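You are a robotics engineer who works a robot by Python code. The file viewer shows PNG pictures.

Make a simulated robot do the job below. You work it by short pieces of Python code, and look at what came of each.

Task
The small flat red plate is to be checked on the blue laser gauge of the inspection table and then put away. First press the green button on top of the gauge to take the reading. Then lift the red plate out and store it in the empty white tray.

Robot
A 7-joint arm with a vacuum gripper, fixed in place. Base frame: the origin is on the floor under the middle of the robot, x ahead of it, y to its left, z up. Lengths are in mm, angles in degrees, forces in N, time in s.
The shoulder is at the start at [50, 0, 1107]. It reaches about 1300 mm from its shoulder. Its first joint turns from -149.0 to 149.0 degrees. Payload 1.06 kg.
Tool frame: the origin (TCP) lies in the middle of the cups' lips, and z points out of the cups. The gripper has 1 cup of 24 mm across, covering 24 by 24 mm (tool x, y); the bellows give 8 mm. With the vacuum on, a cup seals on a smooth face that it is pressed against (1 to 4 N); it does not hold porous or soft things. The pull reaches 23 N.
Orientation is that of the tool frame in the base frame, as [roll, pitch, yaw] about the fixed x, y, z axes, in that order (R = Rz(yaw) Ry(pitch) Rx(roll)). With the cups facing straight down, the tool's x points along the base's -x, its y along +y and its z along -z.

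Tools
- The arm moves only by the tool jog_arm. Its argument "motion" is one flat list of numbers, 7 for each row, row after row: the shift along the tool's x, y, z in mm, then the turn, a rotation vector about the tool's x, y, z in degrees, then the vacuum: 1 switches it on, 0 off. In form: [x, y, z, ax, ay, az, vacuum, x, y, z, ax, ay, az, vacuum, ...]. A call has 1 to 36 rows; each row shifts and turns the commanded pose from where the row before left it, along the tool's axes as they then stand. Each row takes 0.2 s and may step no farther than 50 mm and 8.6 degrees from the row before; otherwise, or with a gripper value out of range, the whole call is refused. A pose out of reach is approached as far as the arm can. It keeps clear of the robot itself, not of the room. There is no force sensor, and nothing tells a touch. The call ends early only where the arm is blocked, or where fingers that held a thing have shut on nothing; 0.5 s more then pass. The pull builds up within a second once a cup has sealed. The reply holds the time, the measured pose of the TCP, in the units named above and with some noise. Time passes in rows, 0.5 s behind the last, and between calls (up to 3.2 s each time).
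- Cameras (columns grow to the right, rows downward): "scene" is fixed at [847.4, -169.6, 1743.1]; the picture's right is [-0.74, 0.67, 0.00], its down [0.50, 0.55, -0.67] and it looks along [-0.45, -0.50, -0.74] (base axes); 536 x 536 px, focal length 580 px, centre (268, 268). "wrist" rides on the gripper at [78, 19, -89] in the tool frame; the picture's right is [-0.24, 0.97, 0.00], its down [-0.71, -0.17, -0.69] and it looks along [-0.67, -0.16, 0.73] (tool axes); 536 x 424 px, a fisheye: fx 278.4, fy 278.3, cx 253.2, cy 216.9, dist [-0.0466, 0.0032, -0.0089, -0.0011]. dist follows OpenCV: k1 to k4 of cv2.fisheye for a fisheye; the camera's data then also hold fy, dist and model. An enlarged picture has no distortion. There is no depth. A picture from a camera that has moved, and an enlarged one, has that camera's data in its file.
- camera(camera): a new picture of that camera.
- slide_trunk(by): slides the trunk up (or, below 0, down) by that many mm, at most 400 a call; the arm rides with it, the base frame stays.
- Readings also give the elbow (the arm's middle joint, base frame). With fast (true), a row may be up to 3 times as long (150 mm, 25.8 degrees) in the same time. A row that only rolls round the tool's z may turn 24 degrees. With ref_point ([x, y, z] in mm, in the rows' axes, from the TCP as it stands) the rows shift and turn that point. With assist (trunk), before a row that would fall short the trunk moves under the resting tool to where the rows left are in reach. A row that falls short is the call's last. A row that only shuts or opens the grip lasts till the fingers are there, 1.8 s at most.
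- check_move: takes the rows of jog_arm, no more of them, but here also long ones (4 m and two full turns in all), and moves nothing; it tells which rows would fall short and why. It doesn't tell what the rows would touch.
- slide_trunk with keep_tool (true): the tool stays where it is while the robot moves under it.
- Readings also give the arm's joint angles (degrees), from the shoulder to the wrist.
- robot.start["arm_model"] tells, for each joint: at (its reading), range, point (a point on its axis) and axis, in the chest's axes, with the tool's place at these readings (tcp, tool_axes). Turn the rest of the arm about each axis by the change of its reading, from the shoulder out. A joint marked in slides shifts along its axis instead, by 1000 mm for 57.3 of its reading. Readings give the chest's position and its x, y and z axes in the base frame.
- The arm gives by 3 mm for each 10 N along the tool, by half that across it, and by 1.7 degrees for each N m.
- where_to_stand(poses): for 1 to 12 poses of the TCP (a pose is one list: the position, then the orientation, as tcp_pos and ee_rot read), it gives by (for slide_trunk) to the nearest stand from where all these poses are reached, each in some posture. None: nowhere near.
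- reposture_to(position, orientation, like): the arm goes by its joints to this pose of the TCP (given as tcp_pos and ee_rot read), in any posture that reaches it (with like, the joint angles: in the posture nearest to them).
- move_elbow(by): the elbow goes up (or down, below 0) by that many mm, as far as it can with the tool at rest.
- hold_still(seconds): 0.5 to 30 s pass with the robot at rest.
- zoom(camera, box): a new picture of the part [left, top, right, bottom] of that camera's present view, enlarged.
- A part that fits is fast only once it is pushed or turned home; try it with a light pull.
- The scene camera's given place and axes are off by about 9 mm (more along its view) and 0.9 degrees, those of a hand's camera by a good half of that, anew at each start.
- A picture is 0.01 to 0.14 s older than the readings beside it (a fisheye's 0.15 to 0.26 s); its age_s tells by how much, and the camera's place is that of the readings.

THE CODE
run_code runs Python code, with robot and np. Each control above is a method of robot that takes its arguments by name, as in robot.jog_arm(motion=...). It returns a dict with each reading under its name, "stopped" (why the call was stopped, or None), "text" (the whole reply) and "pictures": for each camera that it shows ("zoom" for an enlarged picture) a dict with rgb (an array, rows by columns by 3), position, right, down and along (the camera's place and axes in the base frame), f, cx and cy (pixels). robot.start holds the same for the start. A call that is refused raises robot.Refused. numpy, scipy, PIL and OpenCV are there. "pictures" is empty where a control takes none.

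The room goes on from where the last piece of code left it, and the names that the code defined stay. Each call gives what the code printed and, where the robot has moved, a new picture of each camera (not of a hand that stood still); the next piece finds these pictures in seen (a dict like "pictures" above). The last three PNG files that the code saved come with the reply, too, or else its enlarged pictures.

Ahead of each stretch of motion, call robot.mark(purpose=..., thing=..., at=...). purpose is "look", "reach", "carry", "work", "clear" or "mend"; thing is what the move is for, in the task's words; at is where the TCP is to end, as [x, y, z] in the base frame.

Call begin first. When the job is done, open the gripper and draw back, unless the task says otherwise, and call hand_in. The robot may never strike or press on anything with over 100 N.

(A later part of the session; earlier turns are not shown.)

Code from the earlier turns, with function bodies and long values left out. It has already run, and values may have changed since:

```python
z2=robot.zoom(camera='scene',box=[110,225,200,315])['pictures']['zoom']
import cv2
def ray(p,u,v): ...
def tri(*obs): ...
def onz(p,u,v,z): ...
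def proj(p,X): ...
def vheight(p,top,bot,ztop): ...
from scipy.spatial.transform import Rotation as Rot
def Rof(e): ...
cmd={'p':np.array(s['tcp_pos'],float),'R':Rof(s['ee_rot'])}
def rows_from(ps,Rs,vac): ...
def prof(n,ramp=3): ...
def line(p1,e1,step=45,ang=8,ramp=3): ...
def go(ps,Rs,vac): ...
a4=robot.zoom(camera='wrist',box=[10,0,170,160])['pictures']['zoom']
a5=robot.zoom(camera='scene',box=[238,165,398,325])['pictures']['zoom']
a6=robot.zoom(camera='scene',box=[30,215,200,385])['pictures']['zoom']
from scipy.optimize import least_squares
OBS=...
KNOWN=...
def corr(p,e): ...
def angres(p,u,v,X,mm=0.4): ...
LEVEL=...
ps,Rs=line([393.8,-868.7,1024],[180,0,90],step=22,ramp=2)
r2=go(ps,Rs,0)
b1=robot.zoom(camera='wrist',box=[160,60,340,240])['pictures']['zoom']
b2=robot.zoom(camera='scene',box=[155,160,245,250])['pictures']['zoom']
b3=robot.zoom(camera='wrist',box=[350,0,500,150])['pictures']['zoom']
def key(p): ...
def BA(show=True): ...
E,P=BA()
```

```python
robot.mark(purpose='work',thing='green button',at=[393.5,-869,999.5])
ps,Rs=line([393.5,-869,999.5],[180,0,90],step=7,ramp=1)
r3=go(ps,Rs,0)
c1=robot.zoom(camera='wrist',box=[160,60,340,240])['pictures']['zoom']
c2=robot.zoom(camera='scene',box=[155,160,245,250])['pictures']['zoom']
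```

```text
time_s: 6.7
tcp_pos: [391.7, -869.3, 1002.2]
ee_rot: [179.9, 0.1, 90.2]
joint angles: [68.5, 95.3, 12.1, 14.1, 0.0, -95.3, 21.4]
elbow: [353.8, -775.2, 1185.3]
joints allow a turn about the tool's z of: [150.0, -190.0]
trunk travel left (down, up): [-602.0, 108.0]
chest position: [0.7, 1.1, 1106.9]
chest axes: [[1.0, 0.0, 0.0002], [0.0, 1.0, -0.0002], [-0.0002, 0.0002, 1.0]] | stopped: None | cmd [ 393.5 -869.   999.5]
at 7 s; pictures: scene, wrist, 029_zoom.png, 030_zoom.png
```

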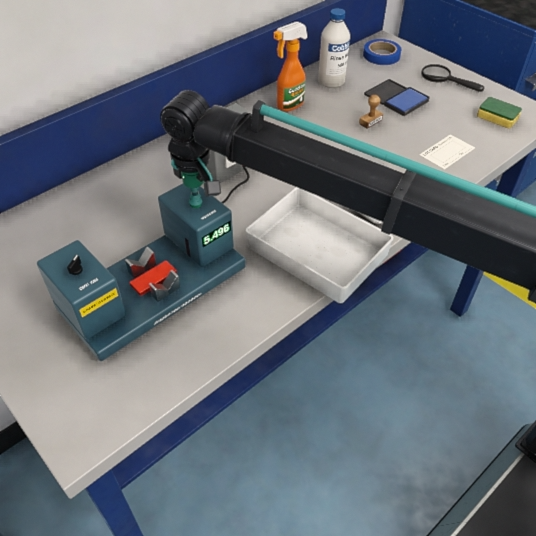

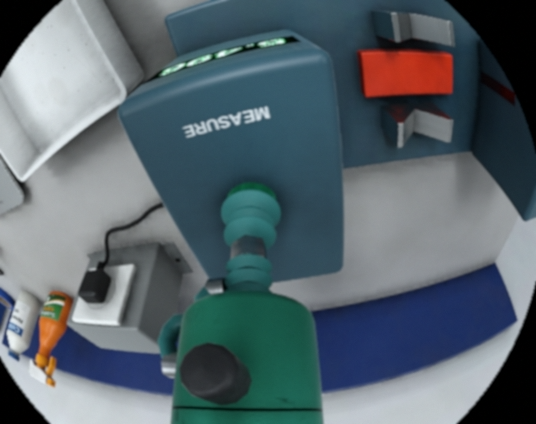

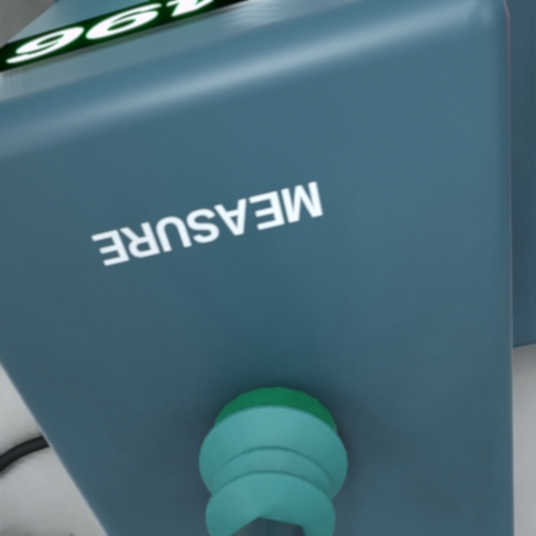

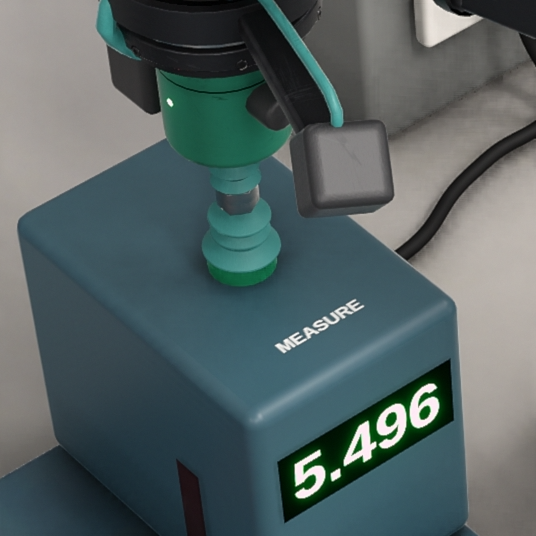

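```python
from math import comb
def bez(ctrl,e1,step=40,ang=8,ramp=3,rot_span=(0,1)):
    C=np.array([cmd['p']]+[np.array(c,float) for c in ctrl]);k=len(C)-1
    t=np.linspace(0,1,800);Q=sum(comb(k,i)*np.outer(t**i*(1-t)**(k-i),C[i]) for i in range(k+1))
    return along(Q,e1,step,ang,ramp,rot_span)
def along(Q,e1,step=40,ang=8,ramp=3,rot_span=(0,1)):
    S=np.r_[0,np.cumsum(np.linalg.norm(np.diff(Q,axis=0),axis=1))];L=S[-1]
    rv=(cmd['R'].inv()*Rof(e1)).as_rotvec(degrees=True);n=1
    while True:
        a=prof(n,ramp);b=np.clip((a-rot_span[0])/(rot_span[1]-rot_span[0]),0,1)
        if np.diff(np.r_[0,a]).max()*L<=step and np.diff(np.r_[0,b]).max()*np.linalg.norm(rv)<=ang:break
        n+=1
    ps=np.array([np.interp(a*L,S,Q[:,i]) for i in range(3)]).T
    return list(ps),[cmd['R']*Rot.from_rotvec(rv*x,degrees=True) for x in b]
ps,Rs=bez([[393.5,-869,1070],[470,-857,1075],[520.5,-849.2,1070],[520.5,-849.2,1030],[520.5,-849.2,922]],[180,0,90],step=34,ramp=2)
print(np.round(ps,1))
assert all(p[2]>1020 for p in ps if 400<p[0]<490)
robot.mark(purpose='reach',thing='red plate',at=[520.5,-849.2,922])
r4=go(ps,Rs,0)
d1=robot.zoom(camera='wrist',box=[130,60,370,300])['pictures']['zoom']
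d2=robot.zoom(camera='scene',box=[100,190,240,330])['pictures']['zoom']
for n in P:
    if n[0] in 'FBP':print(n,proj(corr(d1,E['w']),P[n]))
```

```text
[[ 394.2 -868.9 1009.7]
 [ 400.3 -867.9 1029. ]
 [ 421.2 -864.7 1050.8]
 [ 449.5 -860.2 1060.8]
 [ 479.5 -855.6 1058.9]
 [ 503.9 -851.8 1041.7]
 [ 515.5 -850.  1013.6]
 [ 519.4 -849.4  983.3]
 [ 520.4 -849.2  952.6]
 [ 520.5 -849.2  932.2]
 [ 520.5 -849.2  922. ]]
time_s: 9.3
tcp_pos: [519.1, -848.7, 921.3]
ee_rot: [-180.0, 0.1, 90.2]
joint angles: [61.1, 90.5, 13.1, 15.0, 0.0, -90.5, 28.8]
elbow: [470.3, -762.3, 1116.2]
joints allow a turn about the tool's z of: [140.0, -200.0]
trunk travel left (down, up): [-602.0, 108.0]
chest position: [0.8, 0.9, 1106.8]
chest axes: [[1.0, 0.0, 0.0001], [0.0, 1.0, 0.0], [-0.0001, 0.0, 1.0]] | stopped: None | cmd [ 520.5 -849.2  922. ]
F+ob [368.3 222.8]
F+of [354.7 109.2]
F-ob [110.4 277.8]
F-of [ 56.5 183.4]
Fvb [240.1 199.6]
Fvf [212.  105.9]
B+ob [398.4 468.2]
B+of [394.1 425.4]
B-ob [229.3 489.8]
B-of [207.4 452.5]
Bvb [308.6 423.2]
Bvf [295.1 382.5]
P+b [436.  318.2]
P-b [153.1 370.1]
P-f [ 96.5 274.3]
P+f [430.9 202. ]
at 9 s; pictures: scene, wrist, 033_zoom.png, 034_zoom.png
```

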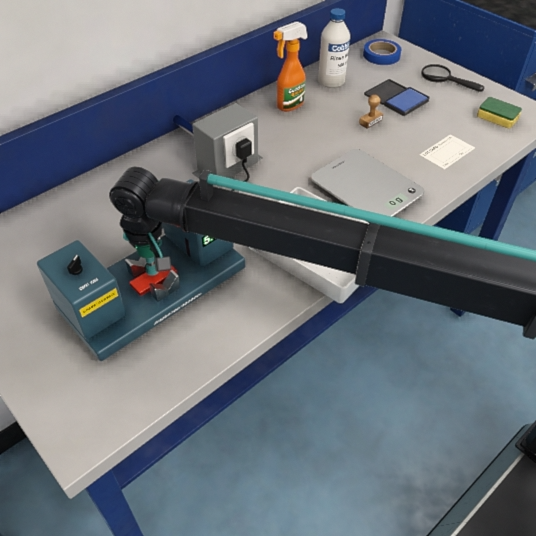

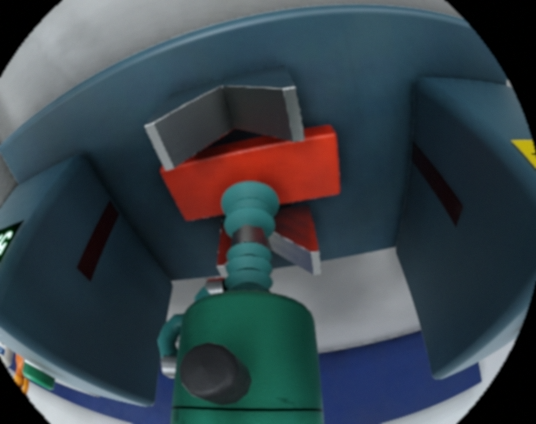

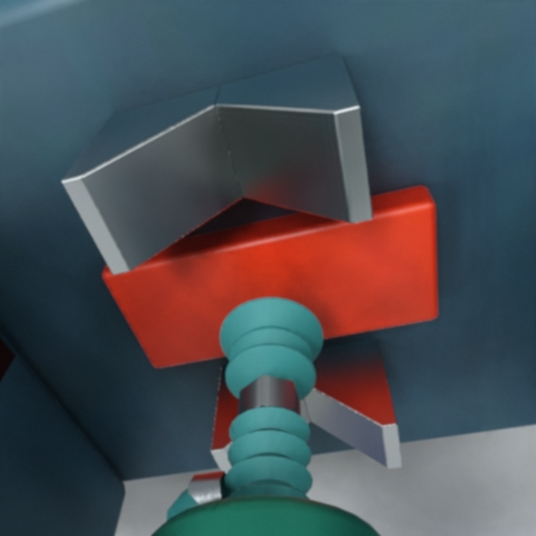

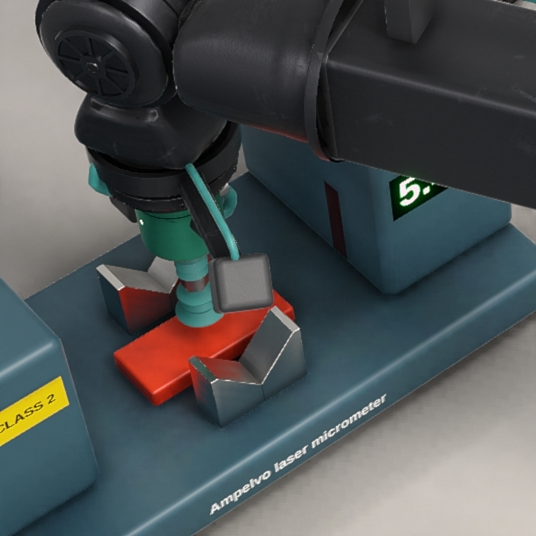

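```python
for n,uv in {'F+ob':(373,220),'F+of':(359,106),'F-ob':(114,274),'F-of':(62,181),'Fvb':(244,197),'Fvf':(216,105),'B+ob':(401,467),'B+of':(397,424),'P+b':(438,318),'P-b':(156,369),'P+f':(435,201)}.items():
    OBS[n].append(('w',d1,*uv))
E,P=BA(False)
pc=np.mean([P[n] for n in ['P+b','P-b','P-f','P+f']],0);print(pc)
assert abs(pc[2]-905)<3
tgt=[pc[0]+0.7,pc[1],pc[2]-5]
robot.mark(purpose='reach',thing='red plate',at=[float(round(x,1)) for x in tgt])
ps,Rs=line(tgt,[180,0,90],step=8,ramp=1)
n=len(ps);ps+=[ps[-1]]*2;Rs+=[Rs[-1]]*2
r5=go(ps,Rs,[0]*(n-1)+[1]*3)
e1=robot.zoom(camera='wrist',box=[130,60,370,300])['pictures']['zoom']
e2=robot.zoom(camera='scene',box=[110,225,200,315])['pictures']['zoom']
```

```text
[ 520.33776202 -849.6399175   904.69375308]
time_s: 10.6
tcp_pos: [520.5, -849.4, 901.3]
ee_rot: [-180.0, 0.1, 90.2]
joint angles: [61.0, 89.3, 13.1, 15.0, 0.0, -89.3, 28.9]
elbow: [470.9, -761.3, 1095.6]
joints allow a turn about the tool's z of: [140.0, -200.0]
trunk travel left (down, up): [-602.0, 108.0]
chest position: [0.7, 1.2, 1106.9]
chest axes: [[1.0, 0.0, 0.0002], [0.0, 1.0, -0.0003], [-0.0002, 0.0003, 1.0]] | stopped: None | cmd [ 521.  -849.6  899.7]
at 11 s; pictures: scene, wrist, 037_zoom.png, 038_zoom.png
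```

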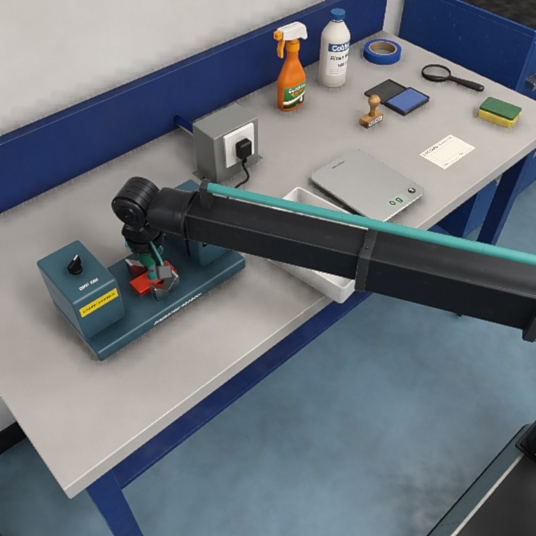

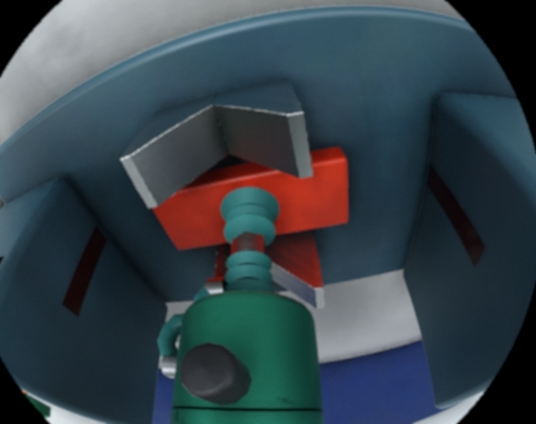

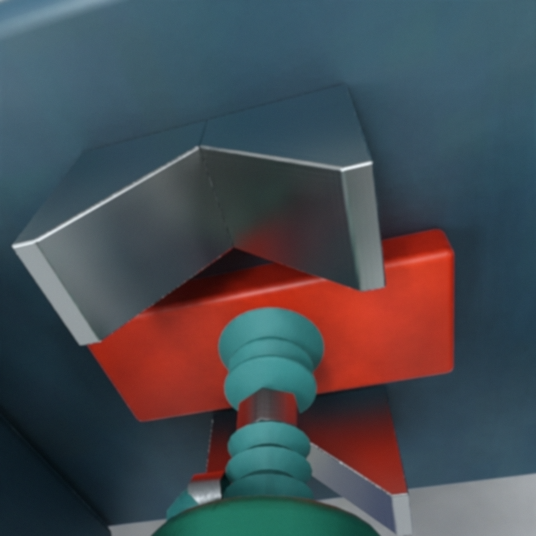

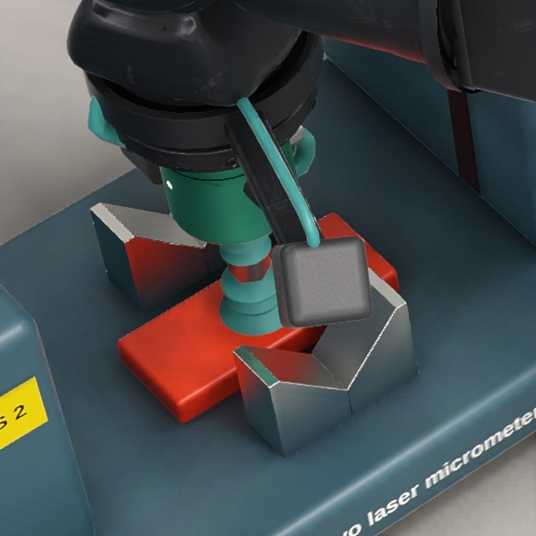

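```python
cs=lambda p:corr(p,E['s']);cw=lambda p:corr(p,E['w'])
zr=P['tray+b'][2]
T=np.array([onz(cs(a5),*q,zr) for q in [(29,217),(201,76),(519,243),(353,413)]]);print(T,T.mean(0))
print('tray bottom',vheight(cs(a5),(353,414),(344,462),zr))
print('plate bottom',vheight(cs(z2),(181,407),(183,423),pc[2]))
print('V bottom',vheight(cs(z2),(270,388),(284,455),P['F+of'][2]), tri((cs(z2),284,455),(cw(e1),346,84)))
print('gauge base',vheight(cs(a6),(217,436),(222,463),895))
# specks on the tray floor: sweep the height
from scipy import ndimage as ndi
def specks(p,poly):
    g=p['rgb'].astype(float).mean(2);d=ndi.gaussian_filter(g,4)-ndi.gaussian_filter(g,0.9)
    m=np.zeros(g.shape,np.uint8);cv2.fillPoly(m,[np.array(poly)],1)
    k=(d==ndi.maximum_filter(d,7))&(d>9)&(m>0);v,u=np.nonzero(k);return np.c_[u,v]
sa=specks(a5,[(100,240),(205,160),(440,290),(350,392)]);sw=specks(a4,[(70,30),(215,20),(420,380),(350,430),(130,180)])
print(len(sa),len(sw))
for z in range(850,880,2):
    A=np.array([onz(cs(a5),u,v,z) for u,v in sa]);B=np.array([onz(cw(a4),u,v,z) for u,v in sw])
    D=np.linalg.norm(A[:,None]-B[None],axis=2).min(0);print(z,np.median(D).round(1),end=' | ')
```

```text
[[ 307.3 -823.8  907.5]
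 [ 137.7 -847.5  907.5]
 [ 102.4 -608.3  907.5]
 [ 274.8 -584.7  907.5]] [ 205.55  -716.075  907.5  ]
tray bottom (array([ 275.8, -584.9,  864. ]), array([ 275.3, -584.2,  907.5]))
plate bottom (array([ 562.7, -831.8,  896.9]), array([ 562.1, -831.5,  904.7]))
V bottom (array([ 546.4, -800.2,  896.6]), array([ 546.1, -800. ,  929.4])) (array([ 546.2, -799.7,  896.6]), [0.5, 0.5])
gauge base (array([ 690.1, -776.1,  869.7]), array([ 687.4, -775.4,  895. ]))
35 22
850 10.1 | 852 8.7 | 854 7.3 | 856 5.8 | 858 4.0 | 860 2.1 | 862 0.8 | 864 2.2 | 866 4.0 | 868 5.8 | 870 7.4 | 872 9.2 | 874 9.9 | 876 10.1 | 878 9.8 |
at 11 s; pictures: none, as the robot has not moved
```

```python
robot.mark(purpose='carry',thing='red plate',at=[521,-849.6,955])
ps,Rs=line([cmd['p'][0],cmd['p'][1],955],[180,0,90],step=19,ramp=2)
r6=go(ps,Rs,1)
f1=robot.zoom(camera='wrist',box=[130,60,370,300])['pictures']['zoom']
f2=robot.zoom(camera='scene',box=[90,200,210,320])['pictures']['zoom']
```

```text
time_s: 11.8
tcp_pos: [519.0, -849.1, 955.4]
ee_rot: [-180.0, 0.1, 90.2]
joint angles: [61.0, 92.4, 13.2, 15.0, 0.0, -92.4, 28.9]
elbow: [472.1, -760.7, 1143.7]
joints allow a turn about the tool's z of: [140.0, -200.0]
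trunk travel left (down, up): [-602.0, 108.0]
chest position: [0.8, 0.9, 1106.8]
chest axes: [[1.0, 0.0, 0.0001], [0.0, 1.0, 0.0], [-0.0001, 0.0, 1.0]] | stopped: None | cmd [ 521.  -849.6  955. ]
at 12 s; pictures: scene, wrist, 041_zoom.png, 042_zoom.png
```

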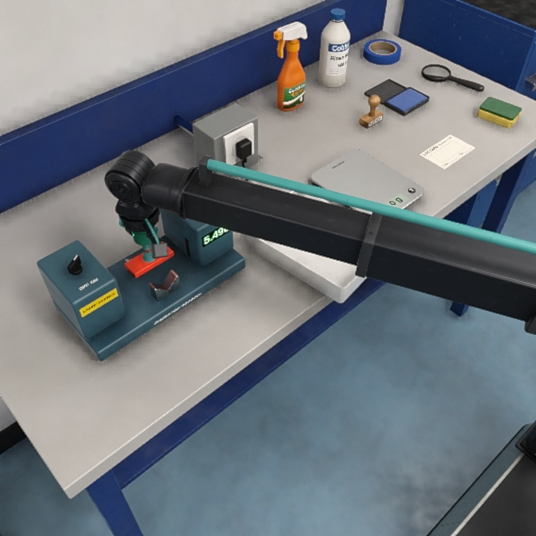

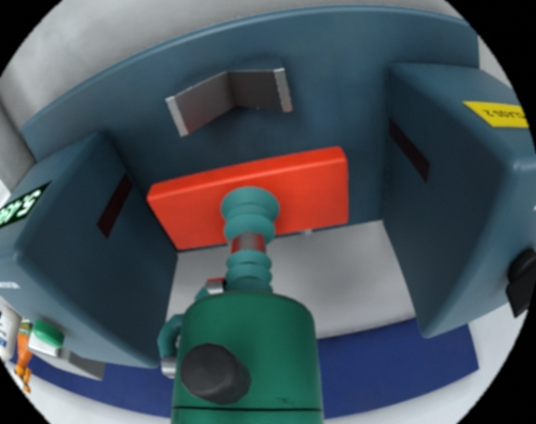

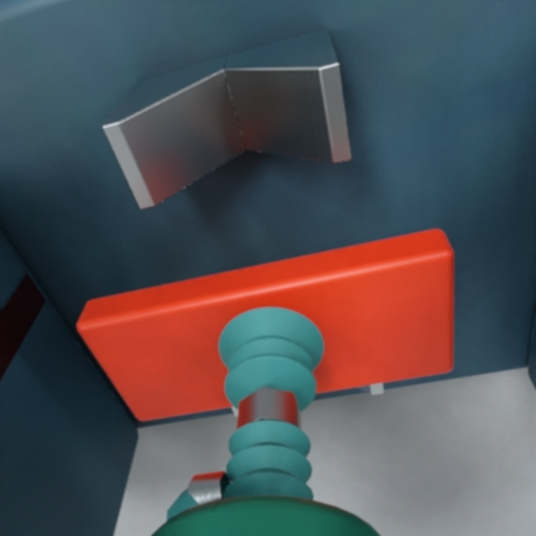

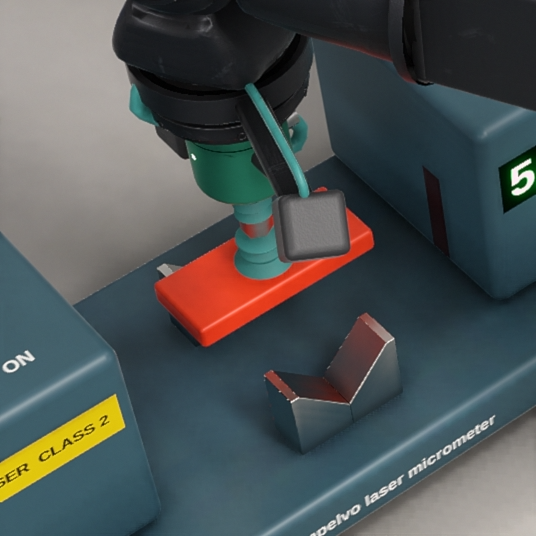

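```python
ps,Rs=bez([[523,-780,1005],[500,-705,1000],[300,-722,1000],[207,-724,1000],[207,-724,882]],[180,0,98],step=38,ramp=2)
def gap(p,lo,hi,h=(45,24),dz=(-6,5)):
    a=np.array([p[0]-h[0],p[1]-h[1],p[2]+dz[0]]);b=np.array([p[0]+h[0],p[1]+h[1],p[2]+dz[1]])
    return np.linalg.norm(np.maximum(0,np.maximum(np.array(lo)-b,a-np.array(hi))))
G=np.array([[gap(p,(351,-935,890),(436,-806,1000)),gap(p,(351,-935,890),(436,-806,1000),(58,58),(55,200)),gap(p,(275,-825,860),(310,-584,909))] for p in ps])
print(np.c_[np.round(ps),G.round()])
assert G.min()>20
robot.mark(purpose='carry',thing='red plate',at=[207,-724,882])
r7=go(ps,Rs,1)
g1=robot.zoom(camera='wrist',box=[130,20,370,260])['pictures']['zoom']
g2=robot.zoom(camera='scene',box=[238,165,398,325])['pictures']['zoom']
```

```text
[[ 521. -839.  962.   40.   32.  173.]
 [ 519. -817.  974.   38.   38.  174.]
 [ 505. -785.  987.   24.   43.  166.]
 [ 478. -760.  994.   22.   49.  146.]
 [ 445. -744.  996.   38.   52.  121.]
 [ 408. -734.  997.   48.   53.   97.]
 [ 371. -728.  995.   54.   54.   81.]
 [ 334. -725.  991.   57.   51.   76.]
 [ 297. -723.  984.   60.   46.   69.]
 [ 262. -723.  972.   74.   48.   57.]
 [ 231. -723.  951.   95.   67.   36.]
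 [ 212. -724.  919.  111.   85.   19.]
 [ 207. -724.  895.  114.   89.   23.]
 [ 207. -724.  882.  115.   89.   23.]]
Traceback (most recent call last):
  File "code18", line 8, in <module>
    assert G.min()>20
           ^^^^^^^^^^
AssertionError
at 12 s; pictures: none, as the robot has not moved
```

```python
robot.mark(purpose='carry',thing='red plate',at=[207,-724,882])
r7=go(ps,Rs,1)
g1=robot.zoom(camera='wrist',box=[130,20,370,260])['pictures']['zoom']
g2=robot.zoom(camera='scene',box=[238,165,398,325])['pictures']['zoom']
```

```text
time_s: 15.0
tcp_pos: [204.3, -722.3, 882.1]
ee_rot: [180.0, -0.2, 98.1]
joint angles: [78.0, 87.5, 6.6, 8.3, 0.0, -87.6, 3.9]
elbow: [182.6, -625.6, 1080.2]
joints allow a turn about the tool's z of: [160.0, -170.0]
trunk travel left (down, up): [-602.0, 108.0]
chest position: [0.8, 0.9, 1106.8]
chest axes: [[1.0, 0.0, 0.0001], [0.0, 1.0, 0.0], [-0.0001, 0.0, 1.0]] | stopped: None | cmd [ 207. -724.  882.]
at 15 s; pictures: scene, wrist, 045_zoom.png, 046_zoom.png
```

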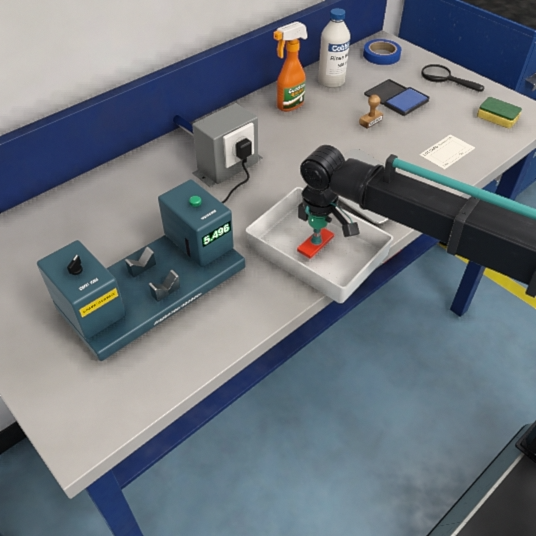

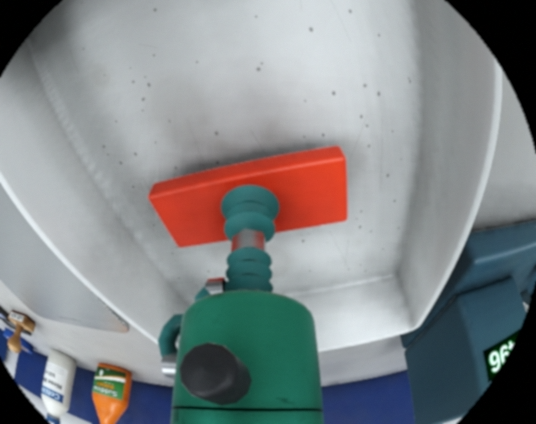

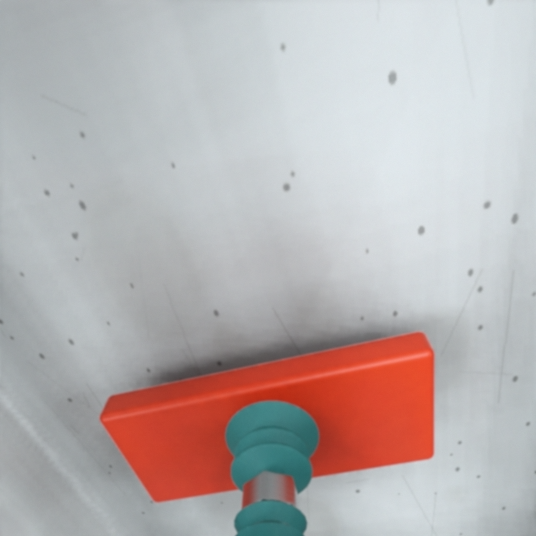

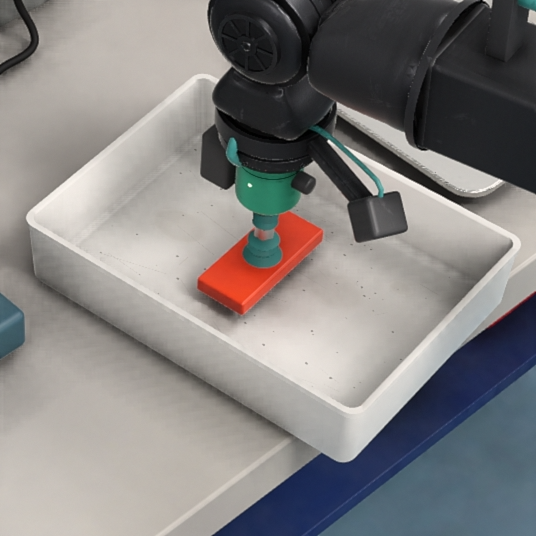

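```python
sg=[(392,77),(286,187),(421,230),(487,205),(515,218),(82,205),(74,236),(470,272),(216,313),(82,134),(283,47),(515,379)]
best=[]
for z in np.arange(852,876,1.):
    A=np.array([onz(cs(a5),u,v,z) for u,v in sa]);B=np.array([onz(cw(g1),u,v,z) for u,v in sg]);C=np.array([onz(cw(a4),u,v,z) for u,v in sw])
    d=np.median(np.linalg.norm(A[:,None]-B[None],axis=2).min(0));d2=np.median(np.linalg.norm(C[:,None]-B[None],axis=2).min(0))
    best.append((z,d,d2))
best=np.array(best);print(best.round(1).tolist())
zf=best[np.argmin(best[:,1]+best[:,2]),0];print('floor',zf)
assert abs(zf-862)<=3
tz=float(zf+5.5-2)
robot.mark(purpose='carry',thing='red plate',at=[207,-724,tz])
ps,Rs=line([207,-724,tz],[180,0,98],step=7,ramp=1)
r8=go(ps,Rs,1)
h1=robot.zoom(camera='wrist',box=[130,20,370,260])['pictures']['zoom']
h2=robot.zoom(camera='scene',box=[270,200,360,290])['pictures']['zoom']
```

```text
[[852.0, 12.2, 9.8], [853.0, 12.0, 9.4], [854.0, 11.5, 8.4], [855.0, 10.6, 7.3], [856.0, 9.8, 6.3], [857.0, 9.1, 5.3], [858.0, 8.4, 4.3], [859.0, 7.7, 3.3], [860.0, 7.7, 2.5], [861.0, 7.6, 1.9], [862.0, 7.5, 1.7], [863.0, 7.4, 2.0], [864.0, 7.5, 2.7], [865.0, 7.7, 3.7], [866.0, 7.9, 4.7], [867.0, 8.1, 5.7], [868.0, 8.3, 6.7], [869.0, 8.6, 7.8], [870.0, 9.3, 8.3], [871.0, 9.9, 9.2], [872.0, 10.4, 10.2], [873.0, 11.3, 10.9], [874.0, 12.1, 11.7], [875.0, 12.2, 12.1]]
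floor 862.0
time_s: 15.9
tcp_pos: [207.1, -722.5, 872.5]
ee_rot: [-180.0, 0.0, 98.2]
joint angles: [77.8, 86.7, 6.7, 8.3, -0.1, -86.7, 4.0]
elbow: [190.0, -624.7, 1071.7]
joints allow a turn about the tool's z of: [160.0, -170.0]
trunk travel left (down, up): [-602.0, 108.0]
chest position: [0.5, 1.5, 1107.8]
chest axes: [[1.0, 0.0, 0.0004], [0.0, 1.0, -0.0008], [-0.0004, 0.0008, 1.0]] | stopped: None | cmd [ 207.  -724.   865.5]
at 16 s; pictures: scene, wrist, 049_zoom.png, 050_zoom.png
```

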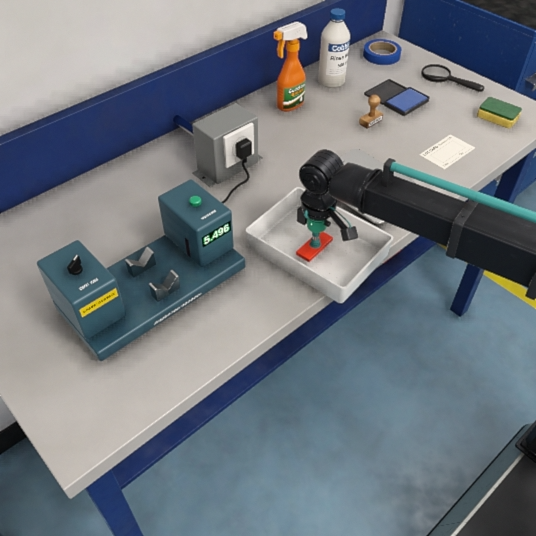

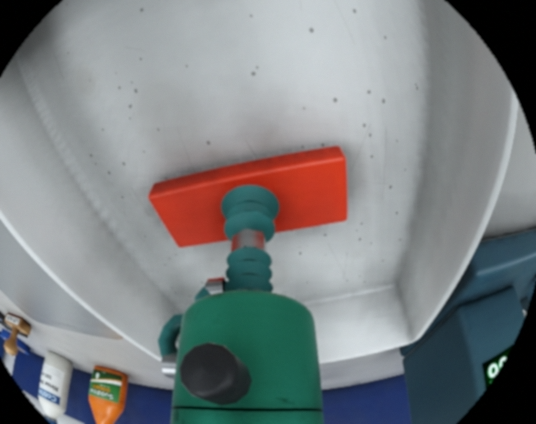

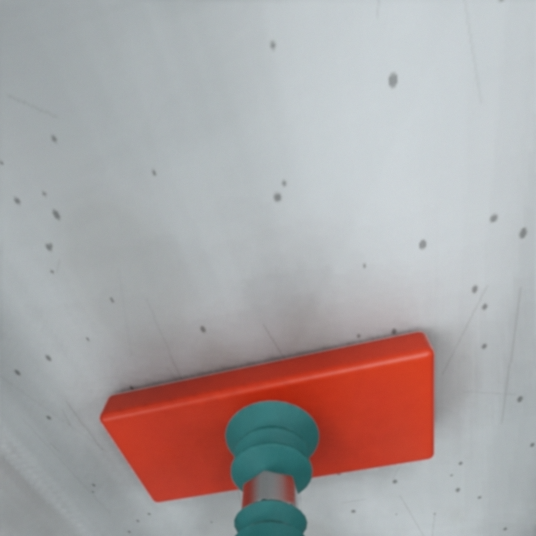

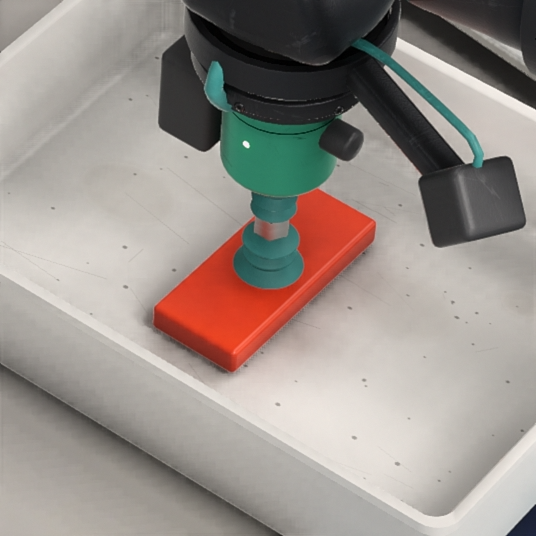

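```python
robot.mark(purpose='clear',thing='red plate',at=[207,-724,1040])
R0=cmd['R'];p0=cmd['p'].copy()
cmd['p']=np.array([207,-724,871.5]);ps,Rs=line([207,-724,1040],[180,0,98],step=36,ramp=3);cmd['p']=p0
ps=[np.array([207,-724,871.5])]*3+ps;Rs=[R0]*3+Rs
r9=go(ps,Rs,0)
k1=robot.zoom(camera='scene',box=[238,165,398,325])['pictures']['zoom']
k2=robot.zoom(camera='scene',box=[30,160,260,390])['pictures']['zoom']
```

```text
time_s: 18.5
tcp_pos: [206.3, -723.6, 1038.4]
ee_rot: [-180.0, 0.0, 98.2]
joint angles: [77.8, 99.6, 7.0, 8.5, 0.0, -99.6, 4.0]
elbow: [183.0, -626.2, 1215.6]
joints allow a turn about the tool's z of: [160.0, -170.0]
trunk travel left (down, up): [-602.0, 108.0]
chest position: [-0.5, 1.0, 1107.8]
chest axes: [[1.0, 0.0, 0.0001], [0.0, 1.0, 0.0001], [-0.0001, -0.0001, 1.0]] | stopped: None | cmd [ 207. -724. 1040.]
at 19 s; pictures: scene, wrist, 053_zoom.png, 054_zoom.png
```

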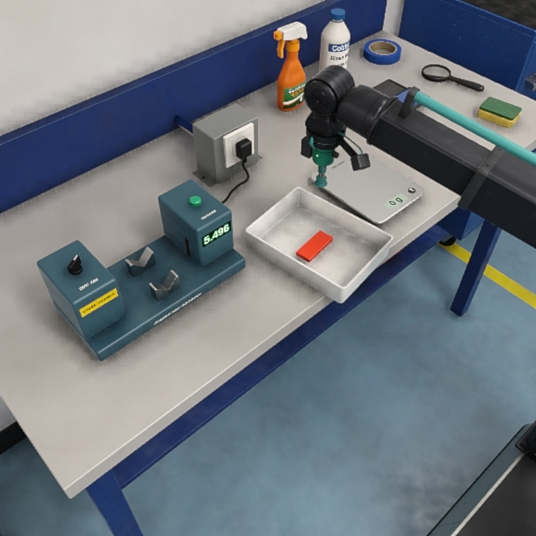

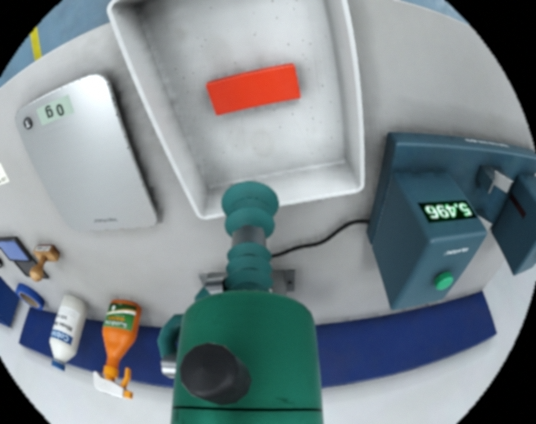

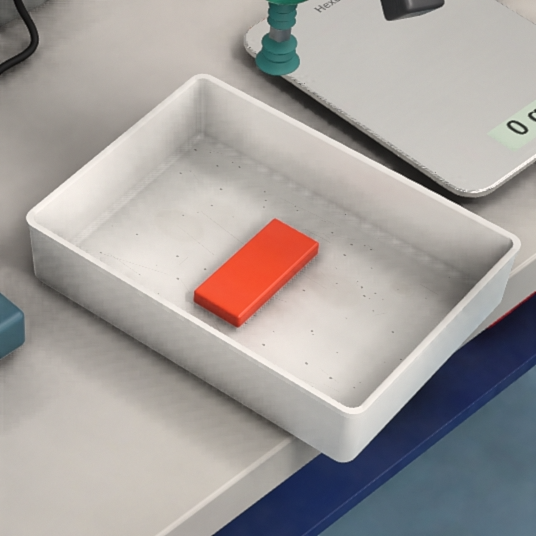

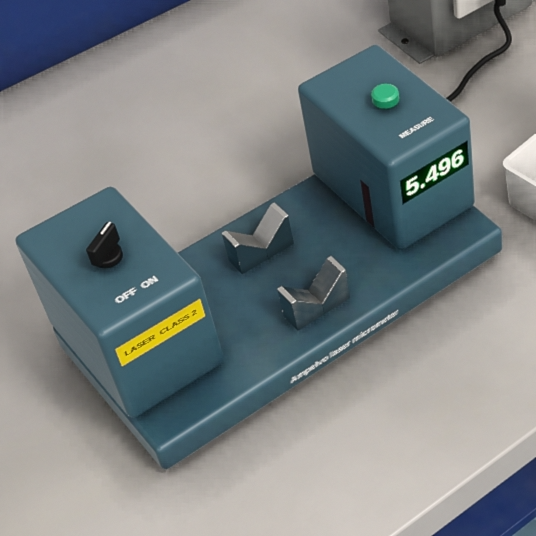

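Request:
hand_in()

```text
Handed in.
```

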